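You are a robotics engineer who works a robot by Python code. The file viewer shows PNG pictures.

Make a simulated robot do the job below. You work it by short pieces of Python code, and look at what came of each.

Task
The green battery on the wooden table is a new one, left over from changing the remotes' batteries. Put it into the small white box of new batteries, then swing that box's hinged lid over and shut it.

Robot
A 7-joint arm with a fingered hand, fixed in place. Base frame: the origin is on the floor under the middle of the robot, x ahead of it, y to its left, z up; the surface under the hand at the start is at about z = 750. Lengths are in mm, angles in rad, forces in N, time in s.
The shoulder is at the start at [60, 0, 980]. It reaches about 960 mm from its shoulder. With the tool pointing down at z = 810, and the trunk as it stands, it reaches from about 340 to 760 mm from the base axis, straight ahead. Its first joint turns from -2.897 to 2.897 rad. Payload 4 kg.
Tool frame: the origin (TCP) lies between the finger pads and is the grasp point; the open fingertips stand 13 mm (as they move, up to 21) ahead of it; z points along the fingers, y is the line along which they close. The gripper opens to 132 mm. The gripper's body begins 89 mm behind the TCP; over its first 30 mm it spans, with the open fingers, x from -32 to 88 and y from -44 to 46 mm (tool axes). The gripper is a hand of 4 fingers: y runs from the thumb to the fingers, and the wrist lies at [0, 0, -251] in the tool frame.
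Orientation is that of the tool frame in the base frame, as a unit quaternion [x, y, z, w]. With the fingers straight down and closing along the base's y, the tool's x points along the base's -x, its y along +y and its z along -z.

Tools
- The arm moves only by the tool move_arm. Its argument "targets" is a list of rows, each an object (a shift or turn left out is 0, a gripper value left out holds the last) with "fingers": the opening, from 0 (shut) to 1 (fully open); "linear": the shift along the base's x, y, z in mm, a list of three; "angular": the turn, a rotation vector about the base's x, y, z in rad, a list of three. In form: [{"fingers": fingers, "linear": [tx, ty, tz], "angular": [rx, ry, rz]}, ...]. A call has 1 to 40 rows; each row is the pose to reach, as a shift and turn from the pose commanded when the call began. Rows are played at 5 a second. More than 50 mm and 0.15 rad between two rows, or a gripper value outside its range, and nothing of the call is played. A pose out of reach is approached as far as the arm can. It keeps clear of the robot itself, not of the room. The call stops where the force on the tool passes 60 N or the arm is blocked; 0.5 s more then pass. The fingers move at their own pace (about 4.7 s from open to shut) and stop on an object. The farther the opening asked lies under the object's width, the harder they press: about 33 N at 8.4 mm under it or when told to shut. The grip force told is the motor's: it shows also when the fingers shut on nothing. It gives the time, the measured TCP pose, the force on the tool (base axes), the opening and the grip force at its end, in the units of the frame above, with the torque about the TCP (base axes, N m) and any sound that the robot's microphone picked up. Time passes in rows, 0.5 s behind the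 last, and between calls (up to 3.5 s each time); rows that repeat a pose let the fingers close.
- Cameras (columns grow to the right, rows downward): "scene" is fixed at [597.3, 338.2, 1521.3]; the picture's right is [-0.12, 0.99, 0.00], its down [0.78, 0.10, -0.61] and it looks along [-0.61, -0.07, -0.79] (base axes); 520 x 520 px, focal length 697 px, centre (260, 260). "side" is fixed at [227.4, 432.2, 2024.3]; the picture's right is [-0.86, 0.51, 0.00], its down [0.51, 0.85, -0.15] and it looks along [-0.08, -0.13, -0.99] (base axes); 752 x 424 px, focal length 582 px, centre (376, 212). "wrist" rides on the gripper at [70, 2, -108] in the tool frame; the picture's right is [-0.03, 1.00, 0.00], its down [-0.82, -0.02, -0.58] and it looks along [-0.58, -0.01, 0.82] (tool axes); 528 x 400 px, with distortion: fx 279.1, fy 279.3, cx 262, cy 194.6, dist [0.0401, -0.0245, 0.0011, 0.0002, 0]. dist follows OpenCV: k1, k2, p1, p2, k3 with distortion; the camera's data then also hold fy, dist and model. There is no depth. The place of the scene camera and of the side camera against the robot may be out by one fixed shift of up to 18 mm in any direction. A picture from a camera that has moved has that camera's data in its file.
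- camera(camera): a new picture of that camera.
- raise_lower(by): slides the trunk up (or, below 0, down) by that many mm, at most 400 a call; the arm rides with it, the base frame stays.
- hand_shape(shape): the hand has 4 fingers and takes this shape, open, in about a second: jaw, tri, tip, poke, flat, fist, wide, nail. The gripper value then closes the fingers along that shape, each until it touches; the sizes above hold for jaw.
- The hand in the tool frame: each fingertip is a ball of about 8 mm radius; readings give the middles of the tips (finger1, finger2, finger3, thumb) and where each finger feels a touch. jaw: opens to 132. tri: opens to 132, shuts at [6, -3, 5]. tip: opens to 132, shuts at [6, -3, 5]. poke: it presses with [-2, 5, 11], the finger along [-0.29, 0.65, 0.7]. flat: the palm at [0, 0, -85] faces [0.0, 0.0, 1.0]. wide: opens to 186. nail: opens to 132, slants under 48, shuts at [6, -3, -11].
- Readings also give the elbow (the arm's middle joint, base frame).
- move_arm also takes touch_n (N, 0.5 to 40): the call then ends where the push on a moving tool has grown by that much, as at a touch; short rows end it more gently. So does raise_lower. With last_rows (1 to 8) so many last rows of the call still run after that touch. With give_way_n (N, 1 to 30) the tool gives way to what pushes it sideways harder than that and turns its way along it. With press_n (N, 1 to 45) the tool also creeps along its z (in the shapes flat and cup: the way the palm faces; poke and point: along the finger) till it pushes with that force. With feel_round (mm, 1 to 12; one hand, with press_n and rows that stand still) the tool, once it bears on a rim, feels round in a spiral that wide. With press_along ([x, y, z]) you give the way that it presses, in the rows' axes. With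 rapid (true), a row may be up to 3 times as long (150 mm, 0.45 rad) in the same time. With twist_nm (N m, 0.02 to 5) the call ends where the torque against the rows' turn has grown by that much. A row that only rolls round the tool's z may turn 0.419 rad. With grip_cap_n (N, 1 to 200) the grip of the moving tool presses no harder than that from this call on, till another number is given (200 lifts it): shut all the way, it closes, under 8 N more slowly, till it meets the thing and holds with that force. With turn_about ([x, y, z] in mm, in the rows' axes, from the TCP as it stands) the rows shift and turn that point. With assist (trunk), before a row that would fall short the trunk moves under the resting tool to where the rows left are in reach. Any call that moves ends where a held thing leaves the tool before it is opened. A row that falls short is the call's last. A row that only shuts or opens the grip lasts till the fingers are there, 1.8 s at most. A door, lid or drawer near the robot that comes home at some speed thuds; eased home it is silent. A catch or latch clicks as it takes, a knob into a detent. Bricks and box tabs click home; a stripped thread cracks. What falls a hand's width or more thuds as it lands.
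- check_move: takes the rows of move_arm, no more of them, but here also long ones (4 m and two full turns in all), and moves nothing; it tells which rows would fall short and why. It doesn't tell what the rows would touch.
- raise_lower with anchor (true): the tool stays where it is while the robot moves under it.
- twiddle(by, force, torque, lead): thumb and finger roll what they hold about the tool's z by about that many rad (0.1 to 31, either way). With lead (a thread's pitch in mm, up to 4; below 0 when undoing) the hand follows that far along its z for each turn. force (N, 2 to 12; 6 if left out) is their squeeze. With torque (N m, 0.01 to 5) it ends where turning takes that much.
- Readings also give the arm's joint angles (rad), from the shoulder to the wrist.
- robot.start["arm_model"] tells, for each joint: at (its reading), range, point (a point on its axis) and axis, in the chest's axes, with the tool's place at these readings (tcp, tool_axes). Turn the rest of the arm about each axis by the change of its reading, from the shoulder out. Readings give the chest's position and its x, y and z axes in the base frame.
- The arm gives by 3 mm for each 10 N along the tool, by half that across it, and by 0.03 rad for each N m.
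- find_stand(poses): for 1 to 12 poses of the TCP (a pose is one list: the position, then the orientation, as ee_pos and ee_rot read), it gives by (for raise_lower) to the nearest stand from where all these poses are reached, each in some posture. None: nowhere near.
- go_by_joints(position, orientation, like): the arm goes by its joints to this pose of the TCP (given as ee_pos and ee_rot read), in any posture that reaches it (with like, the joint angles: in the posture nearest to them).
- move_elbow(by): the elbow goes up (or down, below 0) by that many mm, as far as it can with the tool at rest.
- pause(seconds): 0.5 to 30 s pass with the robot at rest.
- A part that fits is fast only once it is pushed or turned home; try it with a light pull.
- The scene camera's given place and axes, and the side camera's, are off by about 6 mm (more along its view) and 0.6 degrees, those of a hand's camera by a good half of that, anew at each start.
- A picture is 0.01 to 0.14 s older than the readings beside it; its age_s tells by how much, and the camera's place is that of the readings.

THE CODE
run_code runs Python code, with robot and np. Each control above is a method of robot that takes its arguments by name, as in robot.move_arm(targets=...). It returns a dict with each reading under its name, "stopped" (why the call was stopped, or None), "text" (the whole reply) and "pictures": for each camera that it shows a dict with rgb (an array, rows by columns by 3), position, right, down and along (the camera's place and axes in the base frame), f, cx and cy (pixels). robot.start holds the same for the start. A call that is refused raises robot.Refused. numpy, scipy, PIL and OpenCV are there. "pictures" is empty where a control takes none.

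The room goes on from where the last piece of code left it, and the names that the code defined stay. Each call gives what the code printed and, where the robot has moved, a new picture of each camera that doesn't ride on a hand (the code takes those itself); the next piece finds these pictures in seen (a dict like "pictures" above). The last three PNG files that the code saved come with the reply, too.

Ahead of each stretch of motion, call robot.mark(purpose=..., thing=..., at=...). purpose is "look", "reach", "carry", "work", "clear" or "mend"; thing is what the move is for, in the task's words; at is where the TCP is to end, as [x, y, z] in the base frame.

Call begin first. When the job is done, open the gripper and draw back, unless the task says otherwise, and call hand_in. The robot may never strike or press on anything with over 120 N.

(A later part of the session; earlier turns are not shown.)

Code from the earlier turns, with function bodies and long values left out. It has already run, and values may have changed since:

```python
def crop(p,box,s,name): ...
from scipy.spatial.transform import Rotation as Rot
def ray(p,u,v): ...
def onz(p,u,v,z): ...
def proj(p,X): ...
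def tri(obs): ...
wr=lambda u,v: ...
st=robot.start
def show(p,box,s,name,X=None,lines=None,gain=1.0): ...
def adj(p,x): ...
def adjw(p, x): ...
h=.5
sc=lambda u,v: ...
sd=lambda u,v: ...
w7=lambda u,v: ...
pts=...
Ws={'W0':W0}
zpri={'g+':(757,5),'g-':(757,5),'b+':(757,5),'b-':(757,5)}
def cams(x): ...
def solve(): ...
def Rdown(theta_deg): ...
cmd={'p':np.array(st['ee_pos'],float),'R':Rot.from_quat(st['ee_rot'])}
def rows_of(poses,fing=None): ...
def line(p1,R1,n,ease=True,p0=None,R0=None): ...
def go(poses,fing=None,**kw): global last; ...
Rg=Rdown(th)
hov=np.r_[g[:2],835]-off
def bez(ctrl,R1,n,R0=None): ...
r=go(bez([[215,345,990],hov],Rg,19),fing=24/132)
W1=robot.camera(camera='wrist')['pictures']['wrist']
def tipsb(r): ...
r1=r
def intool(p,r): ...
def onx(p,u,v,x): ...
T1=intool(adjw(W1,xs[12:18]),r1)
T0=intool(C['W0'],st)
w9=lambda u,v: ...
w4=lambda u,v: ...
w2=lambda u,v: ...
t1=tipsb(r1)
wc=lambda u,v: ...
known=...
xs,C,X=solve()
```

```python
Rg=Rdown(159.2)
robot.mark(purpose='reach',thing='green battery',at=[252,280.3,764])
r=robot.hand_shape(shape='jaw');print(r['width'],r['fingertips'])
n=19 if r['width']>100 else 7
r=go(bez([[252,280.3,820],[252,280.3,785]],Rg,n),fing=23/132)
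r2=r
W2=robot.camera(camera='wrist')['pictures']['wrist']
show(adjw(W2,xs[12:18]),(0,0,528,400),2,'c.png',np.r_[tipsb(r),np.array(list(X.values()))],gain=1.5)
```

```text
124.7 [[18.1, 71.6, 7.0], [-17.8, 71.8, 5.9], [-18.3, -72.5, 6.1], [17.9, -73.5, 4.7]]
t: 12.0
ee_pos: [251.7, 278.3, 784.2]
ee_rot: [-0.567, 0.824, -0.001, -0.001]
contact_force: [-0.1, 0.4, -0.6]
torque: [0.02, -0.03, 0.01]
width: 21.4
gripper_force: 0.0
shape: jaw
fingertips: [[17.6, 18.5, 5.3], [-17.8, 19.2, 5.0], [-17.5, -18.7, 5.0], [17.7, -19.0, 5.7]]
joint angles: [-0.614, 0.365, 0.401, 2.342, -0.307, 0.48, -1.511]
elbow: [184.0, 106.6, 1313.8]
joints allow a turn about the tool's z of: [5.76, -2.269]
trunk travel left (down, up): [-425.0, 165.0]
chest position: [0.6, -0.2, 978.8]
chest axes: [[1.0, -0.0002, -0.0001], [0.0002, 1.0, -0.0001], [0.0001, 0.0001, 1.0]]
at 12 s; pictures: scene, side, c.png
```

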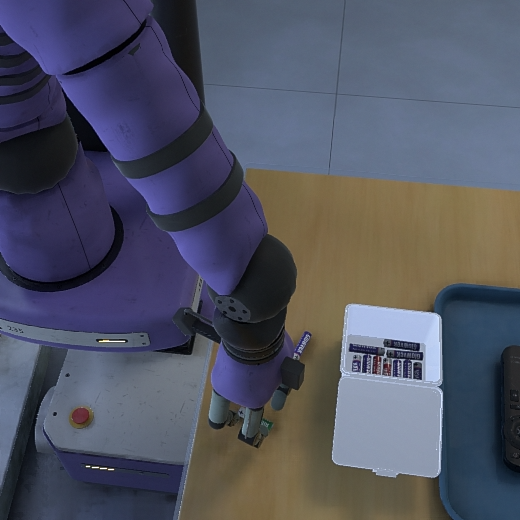

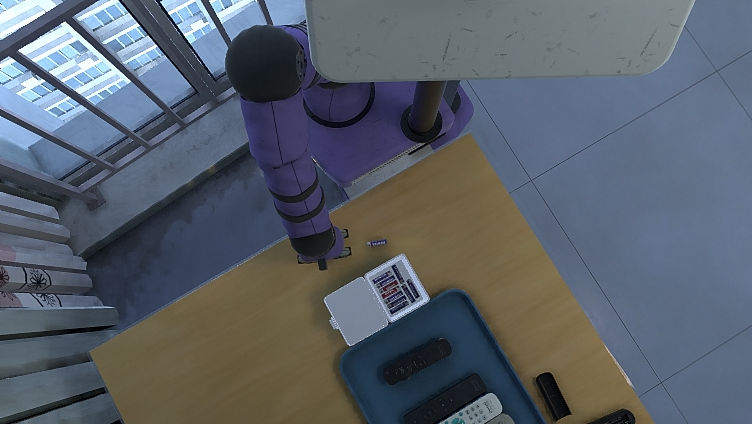

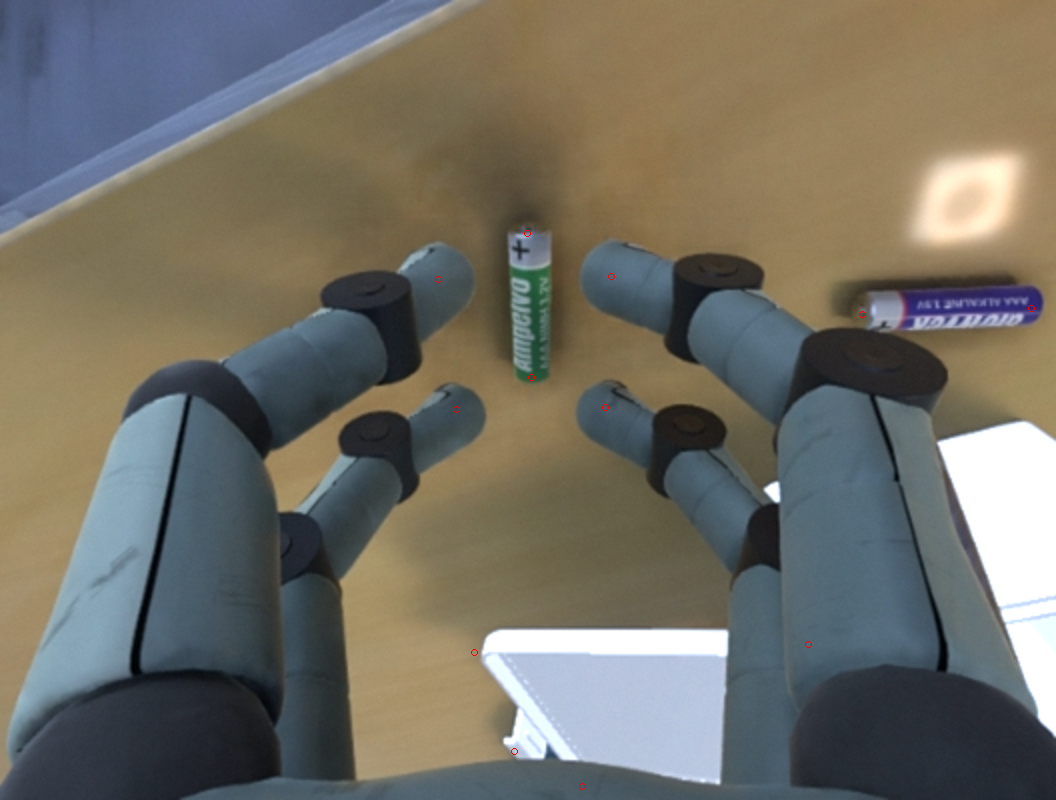

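```python
T2=intool(adjw(W2,xs[12:18]),r2);print(T2['position'],W2['position'],cmd['p']+Rg.apply([70,2,-108]))
for n,uv,x in [('dist L',(368,289),18),('dist R',(722,269),18),('dist L2',(374,432),-18),('dist R2',(692,425),-18),('mid R',(878,356),18)]:
    print(n,onx(T2,uv[0]/2,uv[1]/2,x+9.5))
Ws['W2']=W2
v2=lambda u,v:('W2',u/2-h,v/2-h)
pts['g+'].append(v2(529,230));pts['g-'].append(v2(533,377))
pts['b+'].append(v2(861,313));pts['b-'].append(v2(1033,307))
t2=tipsb(r2)
known+=[v2(612,274)+(t2[0],2),v2(603,408)+(t2[1],2),v2(459,411)+(t2[2],2),v2(441,278)+(t2[3],2)]
xs,C,X=solve()
print((X['g+']+X['g-'])/2)
```

```text
[  69.2     1.04 -106.81] [226.4 214.3 892. ] [225.27 215.57 893.  ]
dist L [ 27.5  -26.73 -19.17]
dist R [ 27.5   34.75 -14.64]
dist L2 [ -8.5  -33.41 -14.24]
dist R2 [ -8.5   35.08 -14.04]
mid R [ 27.5   47.01 -43.46]
16.09708344005297 [ -1.06  -0.69  -3.23  -5.8   -8.95   6.12  -0.79  -0.27   0.1    3.74
   3.22   5.57   0.17  -0.25   0.6   -7.08  -2.04   1.77  -5.88  -2.74
 -11.83]
g+ [244.04 259.89 756.3 ]
g- [259.35 300.47 756.62]
b+ [170.   315.24 756.24]
b- [128.77 330.14 756.61]
rim -x-y [115.52 371.81 811.17]
rim -x+y [117.06 484.35 811.91]
rim +x-y [211.13 370.31 810.59]
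rim +x+y [211.94 483.26 810.51]
lid -y [307.63 369.28 793.28]
lid +y [309.85 481.37 793.33]
tab [317.24 424.89 799.74]
[251.69 280.18 756.46]
at 12 s; pictures: none, as the robot has not moved
```

```python
zs=[781,776.5,772,769,767,765.5,764.3,763.1,762,761,760,759,758]
r=go([([252,280.8,z],Rg) for z in zs],touch_n=2.5)
W3=robot.camera(camera='wrist')['pictures']['wrist']
show(adjw(W3,xs[12:18]),(160,90,370,250),5,'c.png',tipsb(r),gain=1.5)
```

```text
t: 14.3
ee_pos: [251.2, 281.0, 762.9]
ee_rot: [-0.567, 0.824, -0.001, -0.001]
contact_force: [0.5, -0.1, 0.8]
torque: [-0.01, -0.03, 0.0]
width: 21.4
gripper_force: 0.1
shape: jaw
fingertips: [[17.6, 18.5, 5.3], [-17.8, 19.2, 5.0], [-17.5, -18.7, 5.0], [17.7, -19.0, 5.7]]
touch: [-, -, [-19.3, -18.6, 15.4], -]
joint angles: [-0.654, 0.417, 0.36, 2.349, -0.356, 0.424, -1.463]
elbow: [194.9, 124.5, 1301.5]
joints allow a turn about the tool's z of: [5.76, -2.269]
trunk travel left (down, up): [-425.0, 165.0]
chest position: [0.6, -0.2, 978.8]
chest axes: [[1.0, -0.0002, -0.0001], [0.0002, 1.0, 0.0], [0.0001, 0.0, 1.0]]
stopped in row 9: the force on the tool changed by as much as was asked; the commanded pose now lies on the row's line, as far along as the tool got
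at 14 s; pictures: scene, side, c.png
```

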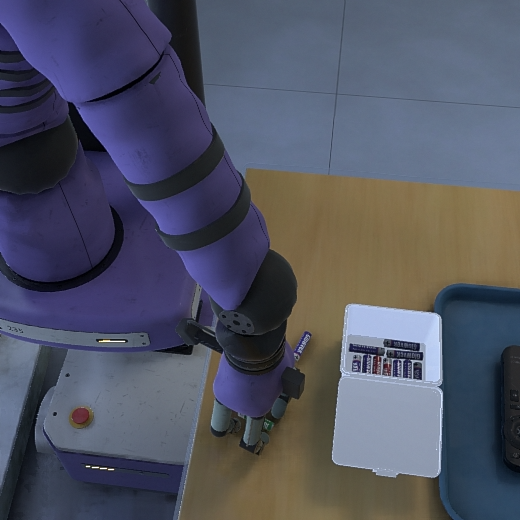

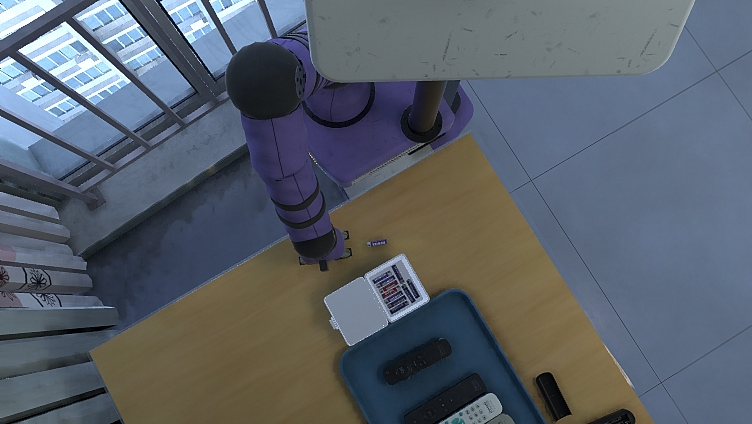

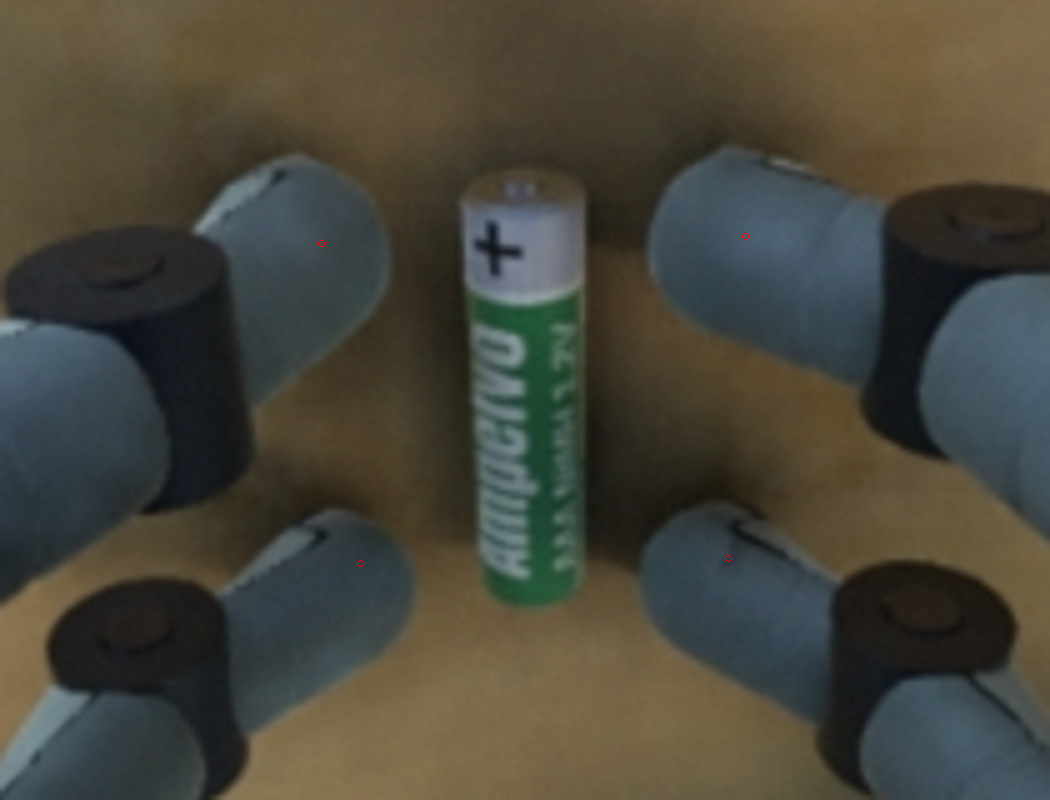

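```python
cmd['R']=Rg
p=cmd['p'].copy()
r=go([(p,Rg)]*3,fing=0,grip_cap_n=7,press_n=2)
W3=robot.camera(camera='wrist')['pictures']['wrist']
show(adjw(W3,xs[12:18]),(160,90,370,250),5,'c.png',tipsb(r),gain=1.5)
```

```text
t: 15.8
ee_pos: [251.2, 281.1, 762.7]
ee_rot: [-0.567, 0.824, -0.001, -0.001]
contact_force: [-0.4, 0.0, 0.1]
mean force: [0.07, 0.04, 0.92]
torque: [0.02, 0.02, -0.01]
width: 4.9
gripper_force: 7.2
shape: jaw
fingertips: [[18.3, 10.7, 4.5], [-18.1, 9.9, 5.9], [-17.5, -10.2, 4.8], [18.0, -9.4, 4.7]]
touch: [[18.9, 5.6, 7.0], [-18.2, 4.9, 6.9], [-19.1, -4.7, 7.1], [17.6, -4.5, 7.0]]
joint angles: [-0.654, 0.419, 0.361, 2.347, -0.356, 0.424, -1.464]
elbow: [194.2, 121.6, 1301.5]
joints allow a turn about the tool's z of: [5.76, -2.269]
trunk travel left (down, up): [-425.0, 165.0]
chest position: [0.6, -0.2, 978.8]
chest axes: [[1.0, -0.0002, -0.0001], [0.0002, 1.0, -0.0001], [0.0001, 0.0001, 1.0]]
at 16 s; pictures: scene, side, c.png
```

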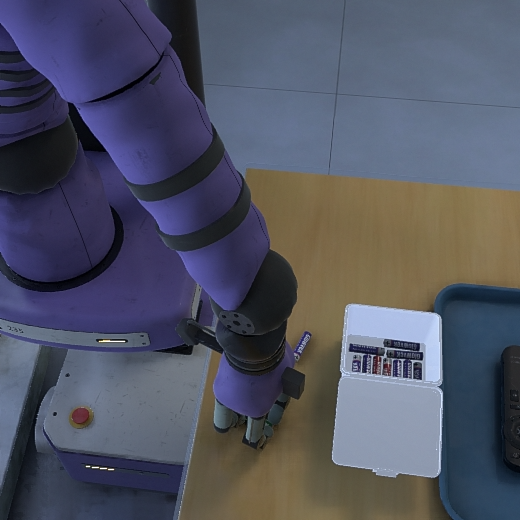

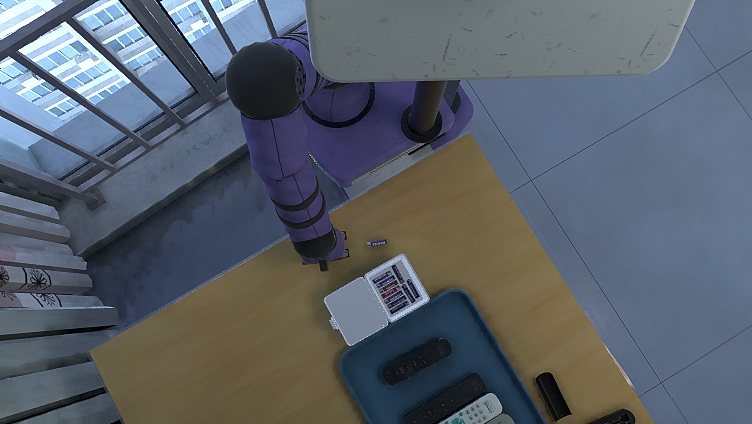

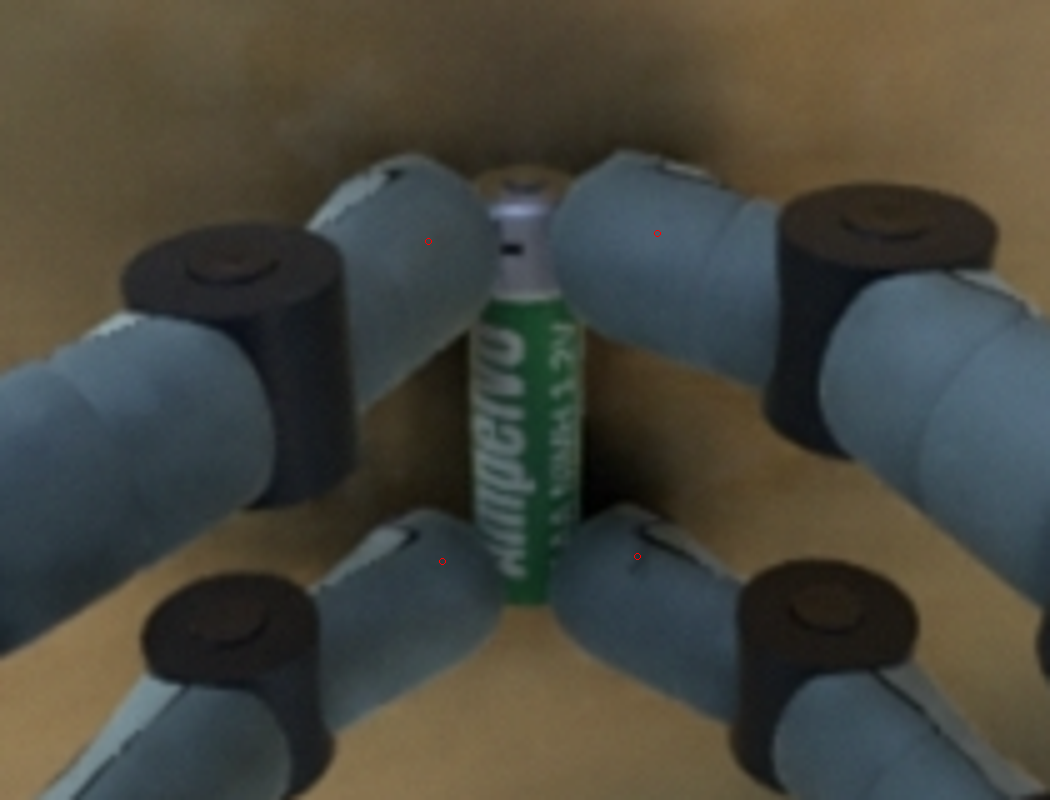

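```python
cmd['R']=Rg
p=cmd['p'].copy()
robot.mark(purpose='carry',thing='green battery',at=[168,427,778])
r=go([(p+[0,0,dz],Rg) for dz in (3,9,17,25)])
W4=robot.camera(camera='wrist')['pictures']['wrist']
show(adjw(W4,xs[12:18]),(160,90,370,250),5,'c.png',tipsb(r),gain=1.5)
print(robot.check_move(targets=rows_of([([240,300,850],Rg),([168,427,850],Rdown(90)),([168,427,775],Rdown(90))]))['text'])
```

```text
t: 17.0
ee_pos: [252.4, 281.6, 788.2]
ee_rot: [-0.567, 0.824, 0.0, 0.0]
contact_force: [0.6, -0.2, -0.2]
torque: [-0.01, 0.03, 0.02]
width: 4.9
gripper_force: 7.6
shape: jaw
fingertips: [[18.3, 10.7, 4.5], [-18.1, 9.9, 5.9], [-17.5, -10.2, 4.8], [18.0, -9.4, 4.7]]
touch: [[18.8, 4.5, 7.2], [-18.3, 4.5, 7.1], [-19.1, -5.0, 7.2], [17.9, -4.6, 7.0]]
joint angles: [-0.606, 0.358, 0.415, 2.337, -0.302, 0.496, -1.513]
elbow: [186.9, 103.1, 1314.9]
joints allow a turn about the tool's z of: [5.585, -2.269]
trunk travel left (down, up): [-425.0, 165.0]
chest position: [0.7, -0.1, 978.8]
chest axes: [[1.0, -0.0002, -0.0002], [0.0002, 1.0, -0.0002], [0.0002, 0.0002, 1.0]]
every row is in reach
fingertips at the last pose, as now bent (base frame): [[151.0, 437.0, 771.0], [187.0, 436.0, 771.0], [187.0, 416.0, 772.0], [151.0, 417.0, 771.0]]
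at 17 s; pictures: scene, side, c.png
```

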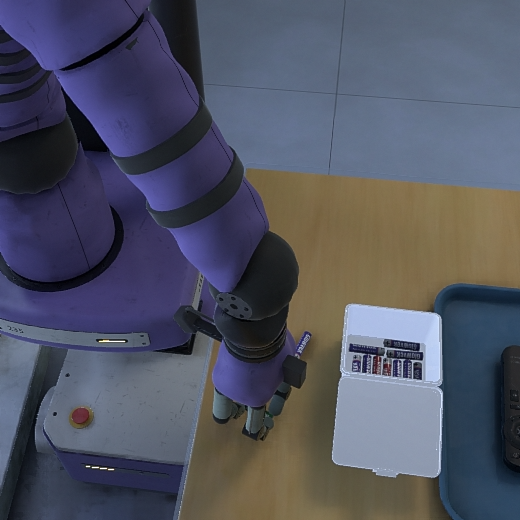

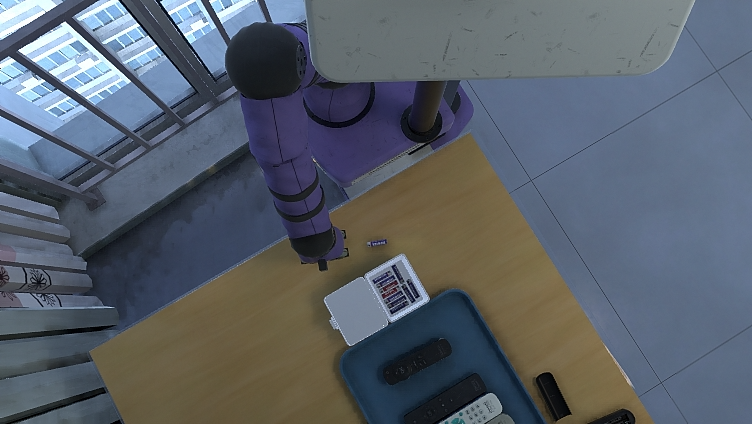

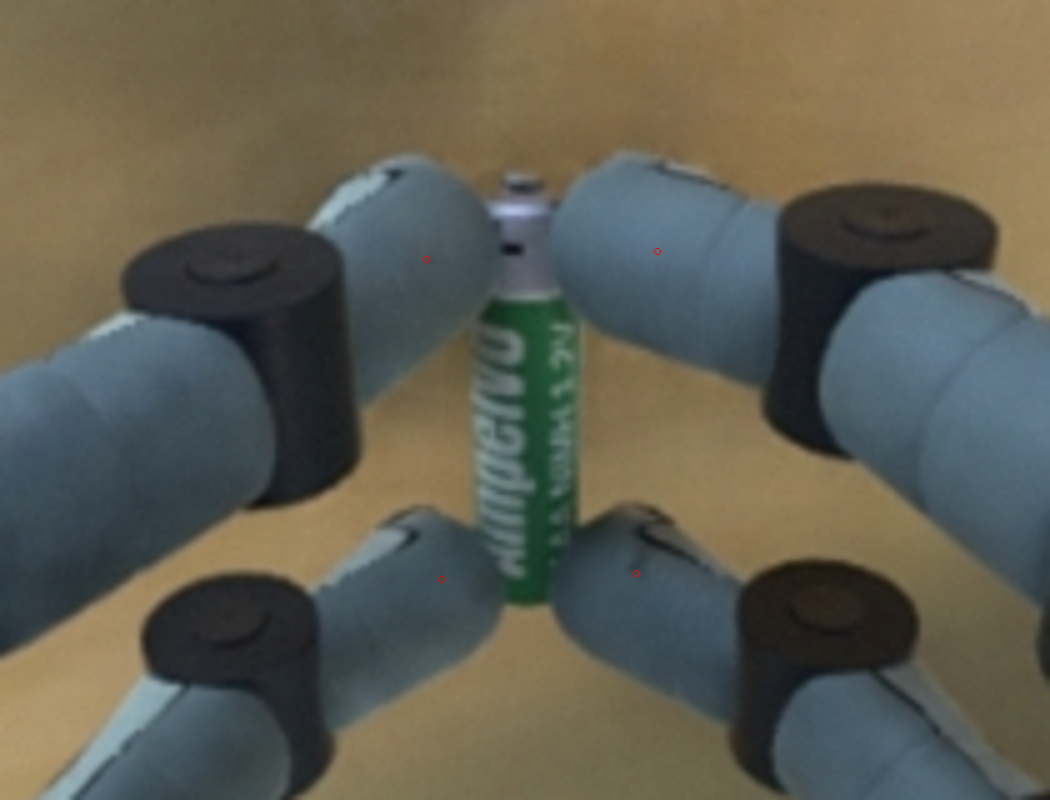

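```python
Rb=Rdown(89.3)
path=bez([[252,281,880],[170,420,890],[168,427.3,838]],Rb,14)
print(np.array([a for a,b in path]))
r=go(path);r5=r
W5=robot.camera(camera='wrist')['pictures']['wrist']
show(adjw(W5,xs[12:18]),(0,0,528,400),2.5,'c.png',np.r_[tipsb(r),np.array(list(X.values()))],gain=1.2)
```

```text
[[251.18 281.18 791.68]
 [250.6  282.32 802.28]
 [248.29 286.44 816.99]
 [243.18 295.33 833.05]
 [234.82 309.77 847.95]
 [223.59 329.12 859.67]
 [210.65 351.42 866.96]
 [197.61 373.99 869.35]
 [186.11 394.04 867.17]
 [177.35 409.54 861.46]
 [171.79 419.65 853.79]
 [169.04 424.92 846.07]
 [168.14 426.9  840.23]
 [168.   427.3  838.  ]]
t: 20.1
ee_pos: [167.9, 425.6, 838.5]
ee_rot: [0.007, 1.0, -0.002, 0.003]
contact_force: [0.3, 0.0, -1.0]
torque: [-0.01, 0.01, -0.02]
width: 4.9
gripper_force: 6.9
shape: jaw
fingertips: [[18.3, 10.7, 4.5], [-18.1, 9.9, 5.9], [-17.5, -10.2, 4.8], [18.0, -9.4, 4.7]]
touch: [[19.0, 5.3, 7.0], [-18.4, 5.2, 6.6], [-18.5, -5.3, 6.3], [18.3, -3.3, 6.8]]
joint angles: [-1.087, 0.431, 0.29, 1.957, -0.176, 0.78, -0.077]
elbow: [136.9, 169.4, 1299.5]
joints allow a turn about the tool's z of: [3.491, -3.665]
trunk travel left (down, up): [-425.0, 165.0]
chest position: [0.6, -0.2, 978.8]
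chest axes: [[1.0, -0.0002, -0.0001], [0.0002, 1.0, -0.0001], [0.0001, 0.0001, 1.0]]
at 20 s; pictures: scene, side, c.png
```

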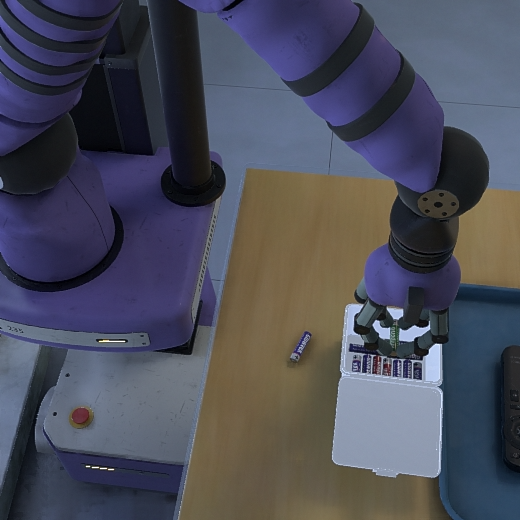

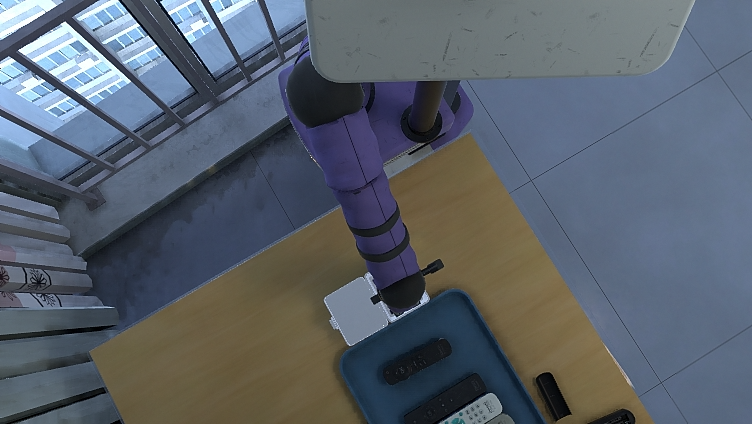

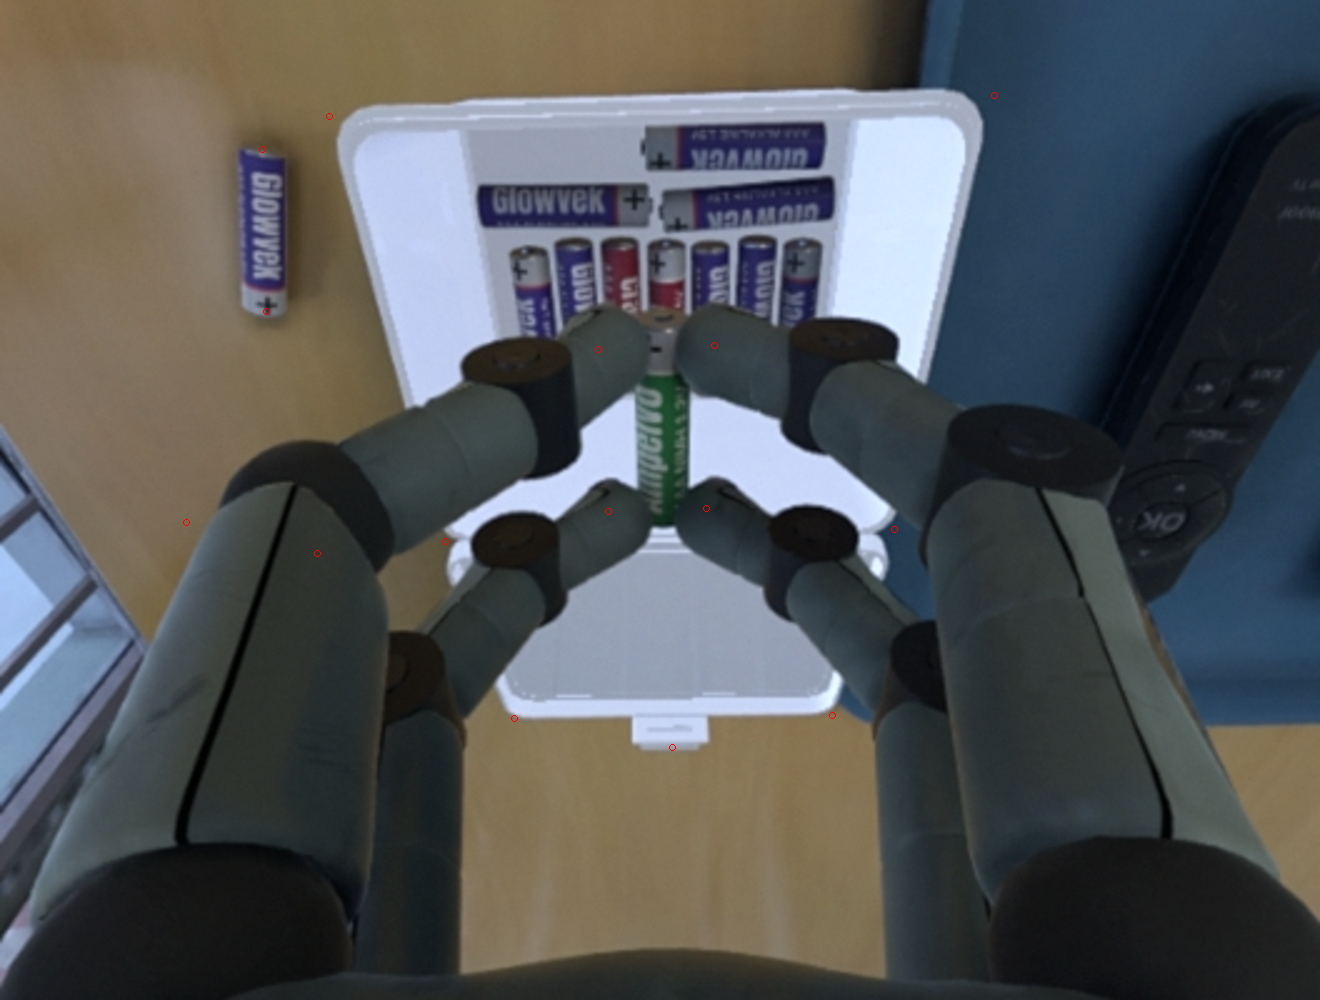

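```python
Ws['W5']=W5
v5=lambda u,v:('W5',u/2.5-h,v/2.5-h)
pts['rim -x-y'].append(v5(328,107));pts['rim -x+y'].append(v5(992,88))
pts['b+'].append(v5(266,312));pts['b-'].append(v5(263,151));pts['tab'].append(v5(671,746))
t5=tipsb(r5)
known+=[v5(718,347)+(t5[0],2),v5(710,512)+(t5[1],2),v5(617,514)+(t5[2],2),v5(607,349)+(t5[3],2)]
for k in zpri:zpri[k]=(755,1.0)
xs,C,X=solve()
zr=X['rim -x-y'][2]
for n,uv in [('in L',(358,180)),('in R',(962,180)),('in L2',(412,390)),('in R2',(918,370)),('out L',(343,180)),('out R',(975,180)),('in front',(660,124)),('out front',(660,98)),('in back',(660,531))]:
    print(n,onz(C['W5'],*v5(*uv)[1:],zr))
for uv in [(529,250),(574,242),(620,241),(665,242),(710,245),(758,240),(803,242),(565,205),(735,148)]:
    print(onz(C['W5'],*v5(*uv)[1:],757))
T5=intool(C['W5'],r5)
for n,uv,x in [('dist L',(519,359),18),('dist R',(845,336),18),('dist L2',(514,538),-18),('dist R2',(816,531),-18),('mid R',(1040,440),18)]:
    print(n,onx(T5,uv[0]/2.5,uv[1]/2.5,x+9.5))
S5=dict(C['S']);S5['rgb']=seen['scene']['rgb']
show(S5,(330,260,470,400),7,'a.png',t5,gain=1.5)
```

```text
21.896512928519204 [ -0.75  -0.5   -3.49  -6.62  -8.18   7.74  -0.95  -0.18   0.26   2.94
   3.83   7.24   0.09  -0.24   1.09  -4.9   -2.05   0.54  -5.28  -1.9
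 -11.91]
g+ [244.17 259.88 755.32]
g- [259.48 300.57 755.53]
b+ [170.05 315.03 755.54]
b- [128.94 329.83 756.01]
rim -x-y [114.3  371.42 809.69]
rim -x+y [116.03 484.05 810.22]
rim +x-y [210.83 370.21 809.26]
rim +x+y [211.5  483.29 809.22]
lid -y [307.64 369.37 792.29]
lid +y [309.67 481.47 792.28]
tab [317.07 424.79 798.63]
in L [125.9  373.07 809.69]
in R [130.39 482.36 809.69]
in L2 [168.46 372.19 809.69]
in R2 [168.04 481.29 809.69]
out L [125.81 370.37 809.69]
out R [130.51 484.69 809.69]
in front [118.91 428.17 809.69]
out front [114.98 428.32 809.69]
in back [210.21 424.67 809.69]
[155.19 391.8  757.  ]
[153.56 404.04 757.  ]
[153.78 416.25 757.  ]
[154.52 428.17 757.  ]
[155.8 440.1 757. ]
[155.04 452.77 757.  ]
[156.09 464.67 757.  ]
[144.21 402.77 757.  ]
[132.72 446.1  757.  ]
dist L [ 27.5  -18.02 -19.01]
dist R [ 27.5   27.78 -14.2 ]
dist L2 [ -8.5  -24.78 -13.92]
dist R2 [ -8.5   27.58 -13.77]
mid R [ 27.5   42.25 -43.  ]
at 20 s; pictures: a.png
```

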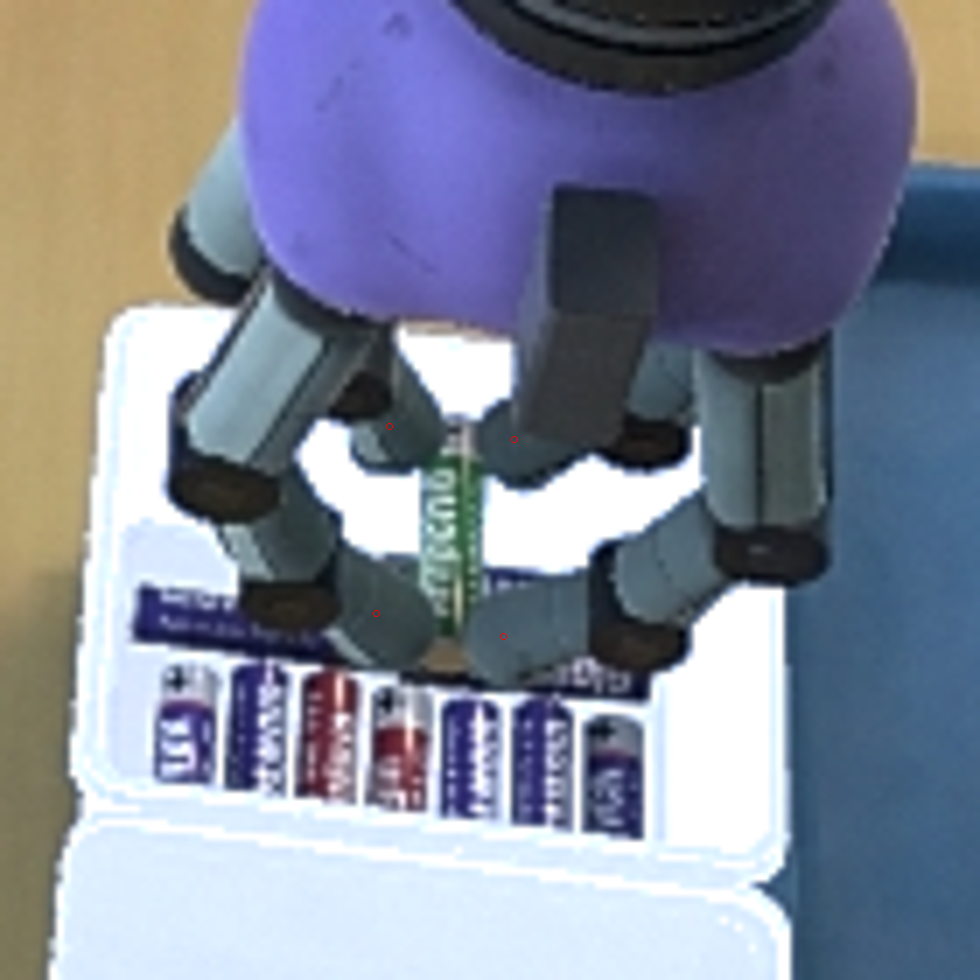

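```python
robot.mark(purpose='carry',thing='green battery',at=[172.5,425,776])
path=[([170.5,426,828],Rb),([172.5,425,815],Rb)]+[([172.5,425,z],Rb) for z in (800,790,785,781,778.5,777,776)]
r=go(path,touch_n=2)
W6=robot.camera(camera='wrist')['pictures']['wrist']
show(adjw(W6,xs[12:18]),(0,0,528,400),2.5,'c.png',np.r_[tipsb(r),np.array(list(X.values()))],gain=1.2)
S5['rgb']=robot.camera(camera='scene')['pictures']['scene']['rgb']
show(S5,(320,270,460,410),7,'a.png',gain=1.1)
```

```text
t: 23.4
ee_pos: [173.2, 423.8, 776.7]
ee_rot: [0.005, 1.0, -0.001, 0.002]
contact_force: [0.4, -0.5, 0.9]
torque: [0.02, 0.02, 0.02]
width: 4.2
gripper_force: 7.3
shape: jaw
fingertips: [[18.3, 10.7, 4.5], [-18.1, 9.9, 5.9], [-17.5, -10.2, 4.8], [18.0, -9.4, 4.7]]
touch: [[18.3, 5.2, 7.5], [-17.8, 5.2, 7.5], [-19.6, -4.5, 6.3], [18.8, -3.6, 7.2]]
joint angles: [-1.108, 0.548, 0.253, 2.0, -0.232, 0.621, -0.042]
elbow: [149.4, 203.0, 1276.2]
joints allow a turn about the tool's z of: [3.84, -3.665]
trunk travel left (down, up): [-425.0, 165.0]
chest position: [0.6, -0.1, 978.8]
chest axes: [[1.0, -0.0002, -0.0001], [0.0002, 1.0, -0.0002], [0.0001, 0.0002, 1.0]]
at 23 s; pictures: scene, side, c.png, a.png
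```

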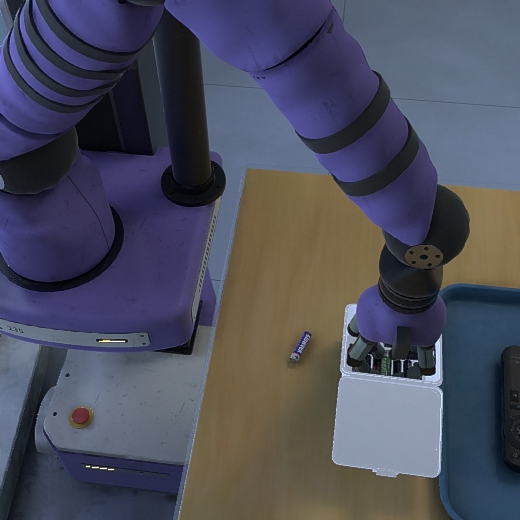

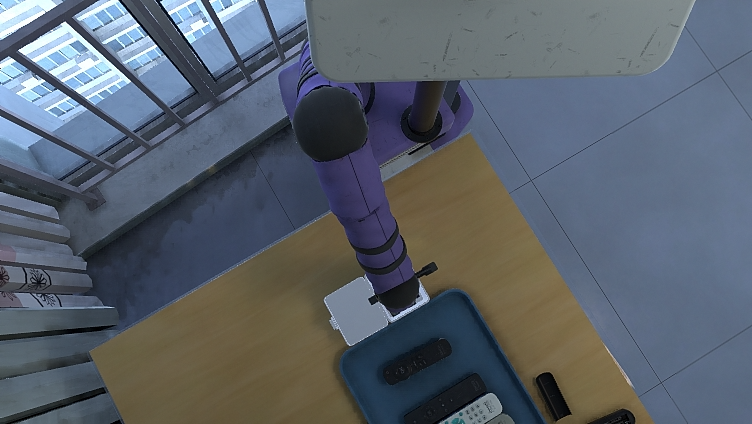

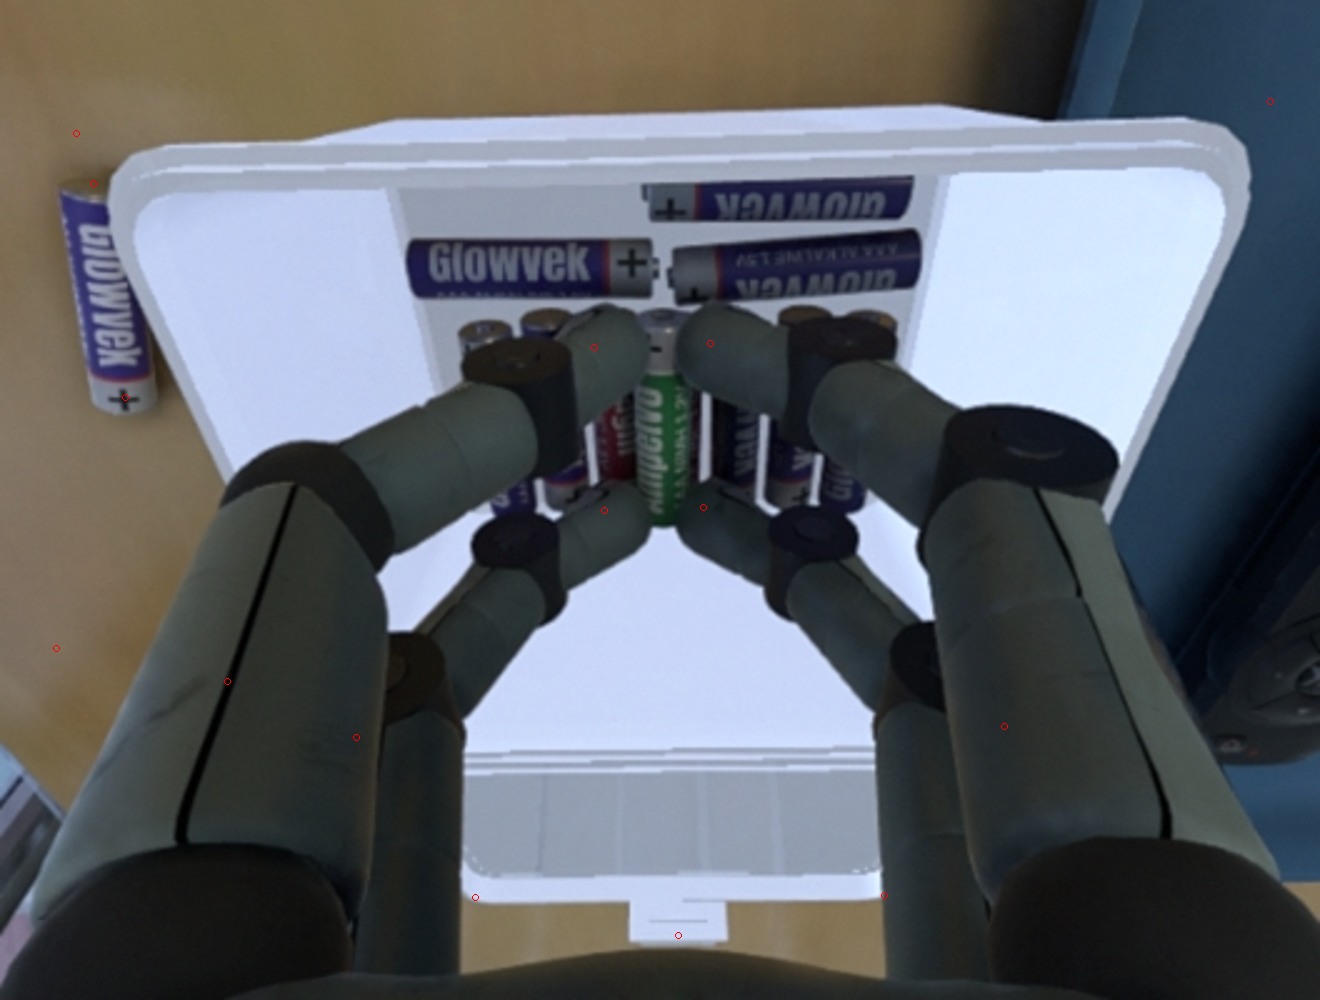

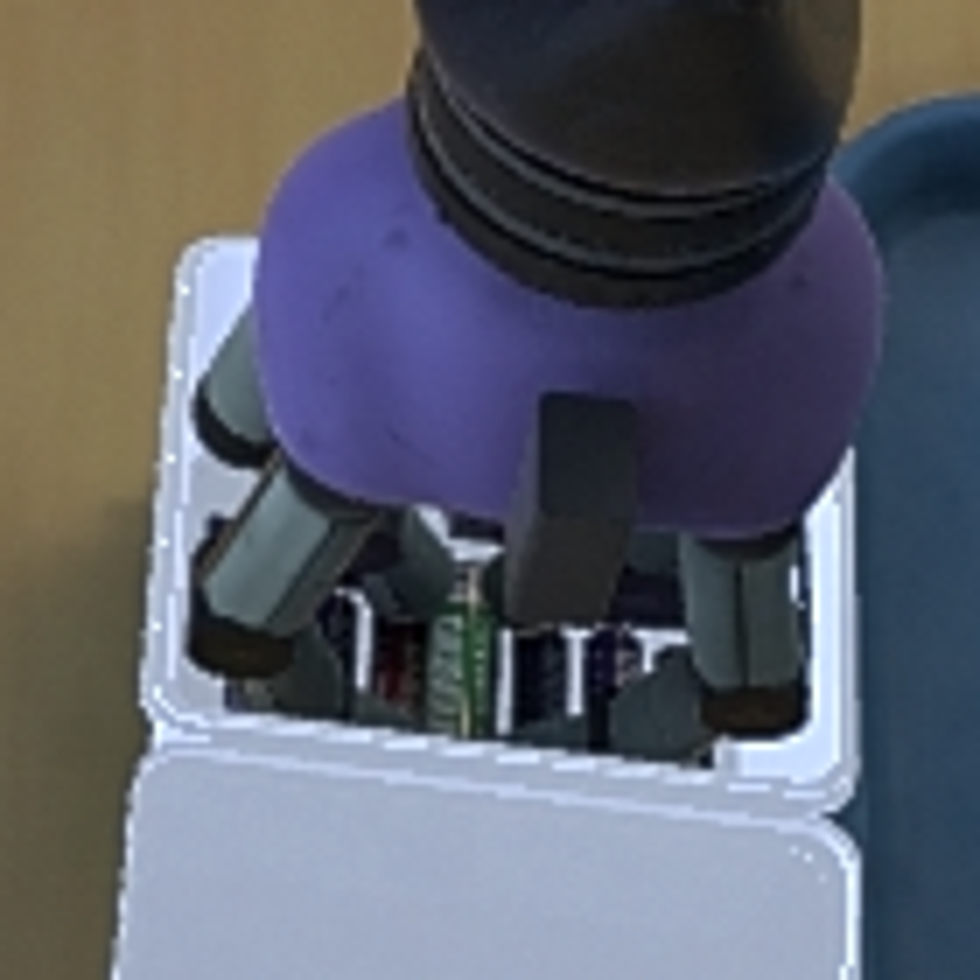

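```python
robot.mark(purpose='clear',thing='green battery',at=[200,426,865])
p=cmd['p'].copy()
path=[(p+[0,.5,0],Rb),(p+[0,1,0],Rb),(p+[0,1,0],Rb),(p+[0,1,0],Rb)]+[([x,426,z],Rb) for x,z in [(172.5,779),(172.5,788),(172.5,804),(173,824),(178,844),(190,859),(200,865)]]
r=go(path[:4],fing=17/132)
if 'touch' not in r:
    r=go(path[4:])
W7=robot.camera(camera='wrist')['pictures']['wrist']
show(adjw(W7,xs[12:18]),(0,0,528,400),2.5,'c.png',np.r_[tipsb(r),np.array(list(X.values()))],gain=1.2)
```

```text
t: 25.5
ee_pos: [173.2, 423.6, 776.7]
ee_rot: [0.007, 1.0, -0.002, 0.002]
contact_force: [-0.2, -0.2, -0.5]
mean force: [-0.15, 0.54, 0.61]
torque: [-0.02, -0.02, -0.02]
width: 15.3
gripper_force: 0.1
shape: jaw
fingertips: [[18.0, 6.8, 2.1], [-17.7, 7.1, 2.8], [-18.5, -7.2, 2.1], [18.6, -12.0, 2.7]]
joint angles: [-1.108, 0.548, 0.253, 2.0, -0.232, 0.625, -0.042]
elbow: [149.4, 203.0, 1276.2]
joints allow a turn about the tool's z of: [3.84, -3.665]
trunk travel left (down, up): [-425.0, 165.0]
chest position: [0.6, -0.2, 978.8]
chest axes: [[1.0, -0.0002, -0.0001], [0.0002, 1.0, -0.0001], [0.0001, 0.0001, 1.0]]
t: 27.4
ee_pos: [201.2, 426.6, 866.4]
ee_rot: [0.006, 1.0, -0.002, 0.002]
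contact_force: [0.1, 0.1, -0.5]
torque: [0.01, -0.02, -0.01]
width: 16.3
gripper_force: 0.0
shape: jaw
fingertips: [[18.1, 16.7, 5.2], [-18.4, 15.8, 5.2], [-19.1, -16.0, 5.2], [17.6, -17.0, 5.1]]
joint angles: [-1.011, 0.405, 0.304, 1.901, -0.161, 0.86, -0.164]
elbow: [146.6, 159.8, 1303.4]
joints allow a turn about the tool's z of: [3.665, -3.665]
trunk travel left (down, up): [-425.0, 165.0]
chest position: [0.6, -0.1, 978.8]
chest axes: [[1.0, -0.0002, -0.0001], [0.0002, 1.0, -0.0002], [0.0001, 0.0002, 1.0]]
at 27 s; pictures: scene, side, c.png
```

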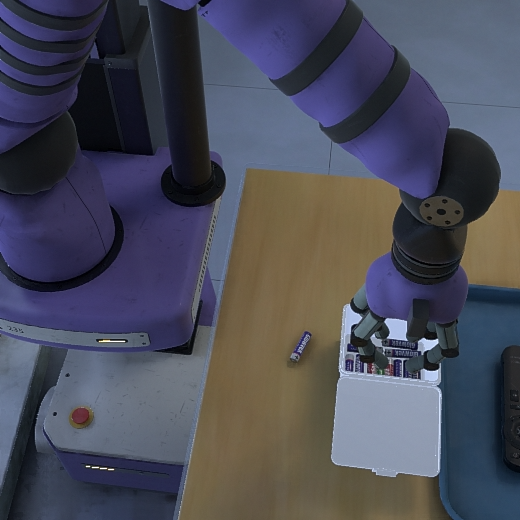

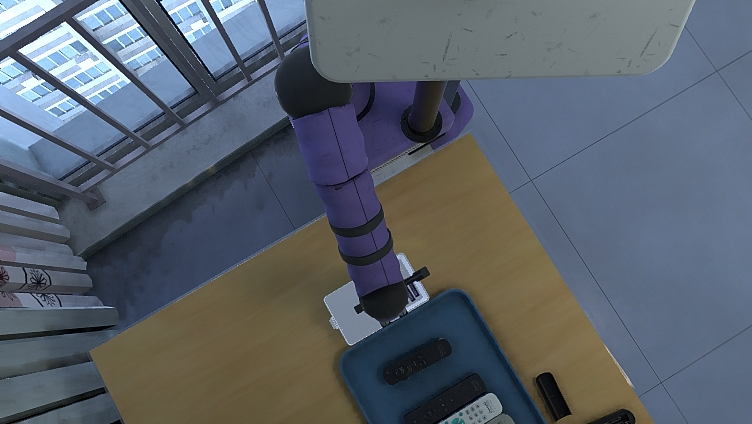

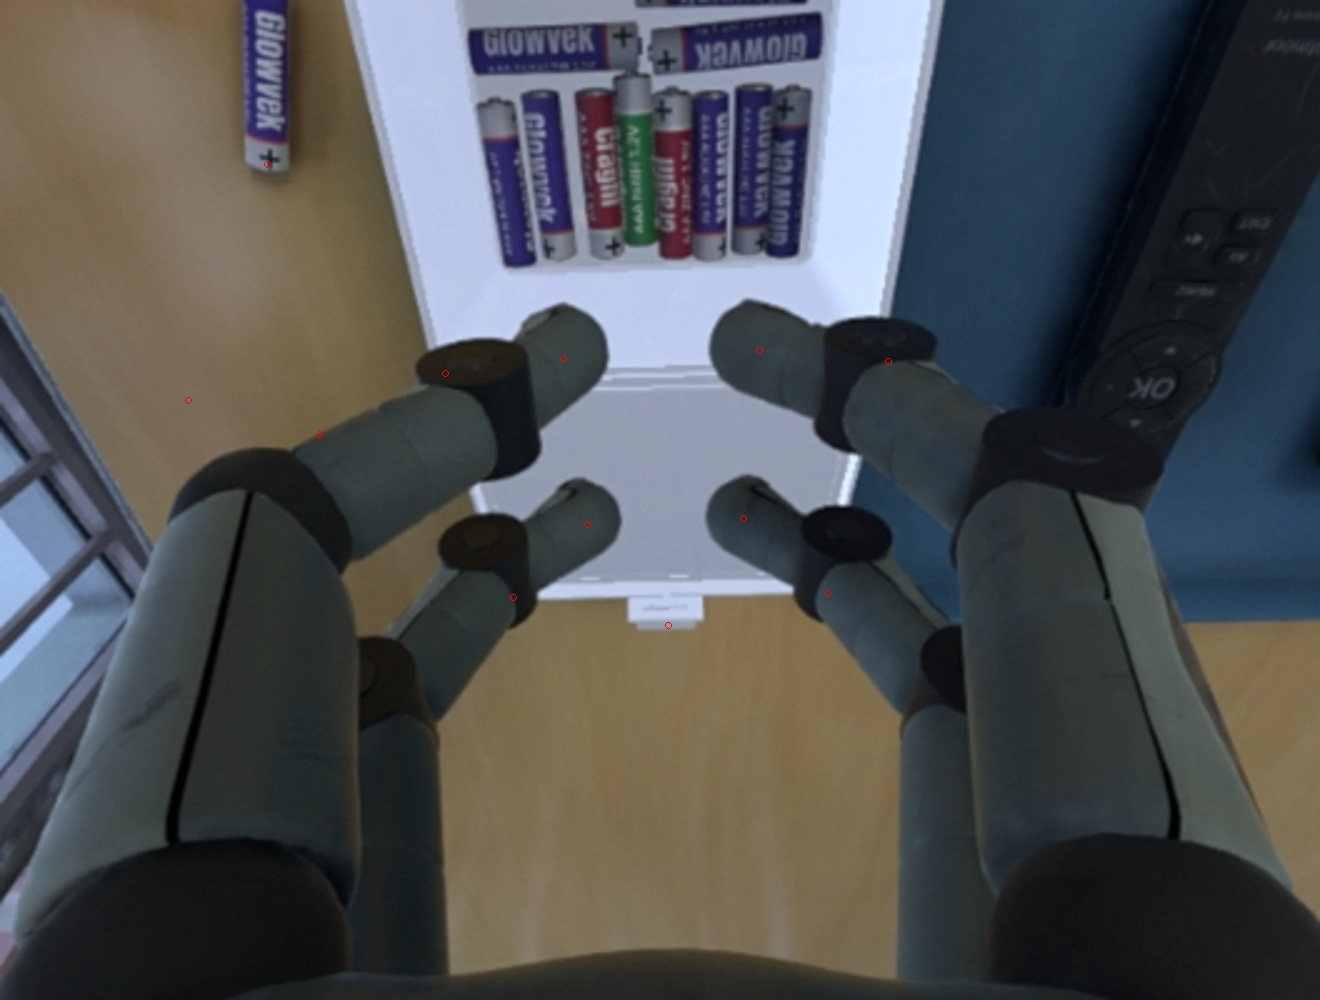

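```python
r7=r
robot.mark(purpose='reach',thing="box's hinged lid",at=[300,423,770])
r=robot.hand_shape(shape='poke');print(r['text']);r8=r
W8=robot.camera(camera='wrist')['pictures']['wrist']
show(adjw(W8,xs[12:18]),(0,0,528,400),2,'c.png',tipsb(r),gain=1.4)
S5['rgb']=robot.camera(camera='scene')['pictures']['scene']['rgb']
show(S5,(310,230,490,490),4,'a.png',tipsb(r),gain=1.2)
```

```text
t: 29.0
ee_pos: [200.9, 426.5, 866.6]
ee_rot: [0.006, 1.0, -0.002, 0.002]
contact_force: [0.6, 0.1, -0.9]
torque: [0.01, 0.04, -0.01]
width: 0.0
gripper_force: 0.0
shape: poke
fingertips: [[18.8, 11.8, -29.7], [-17.8, 9.5, -29.6], [-18.2, -9.9, -30.0], [1.1, -0.9, 4.4]]
joint angles: [-1.011, 0.405, 0.302, 1.901, -0.161, 0.86, -0.162]
elbow: [146.6, 159.8, 1303.4]
trunk travel left (down, up): [-425.0, 165.0]
chest position: [0.6, -0.2, 978.8]
chest axes: [[1.0, -0.0002, -0.0001], [0.0002, 1.0, -0.0001], [0.0001, 0.0001, 1.0]]
at 29 s; pictures: scene, side, c.png, a.png
```

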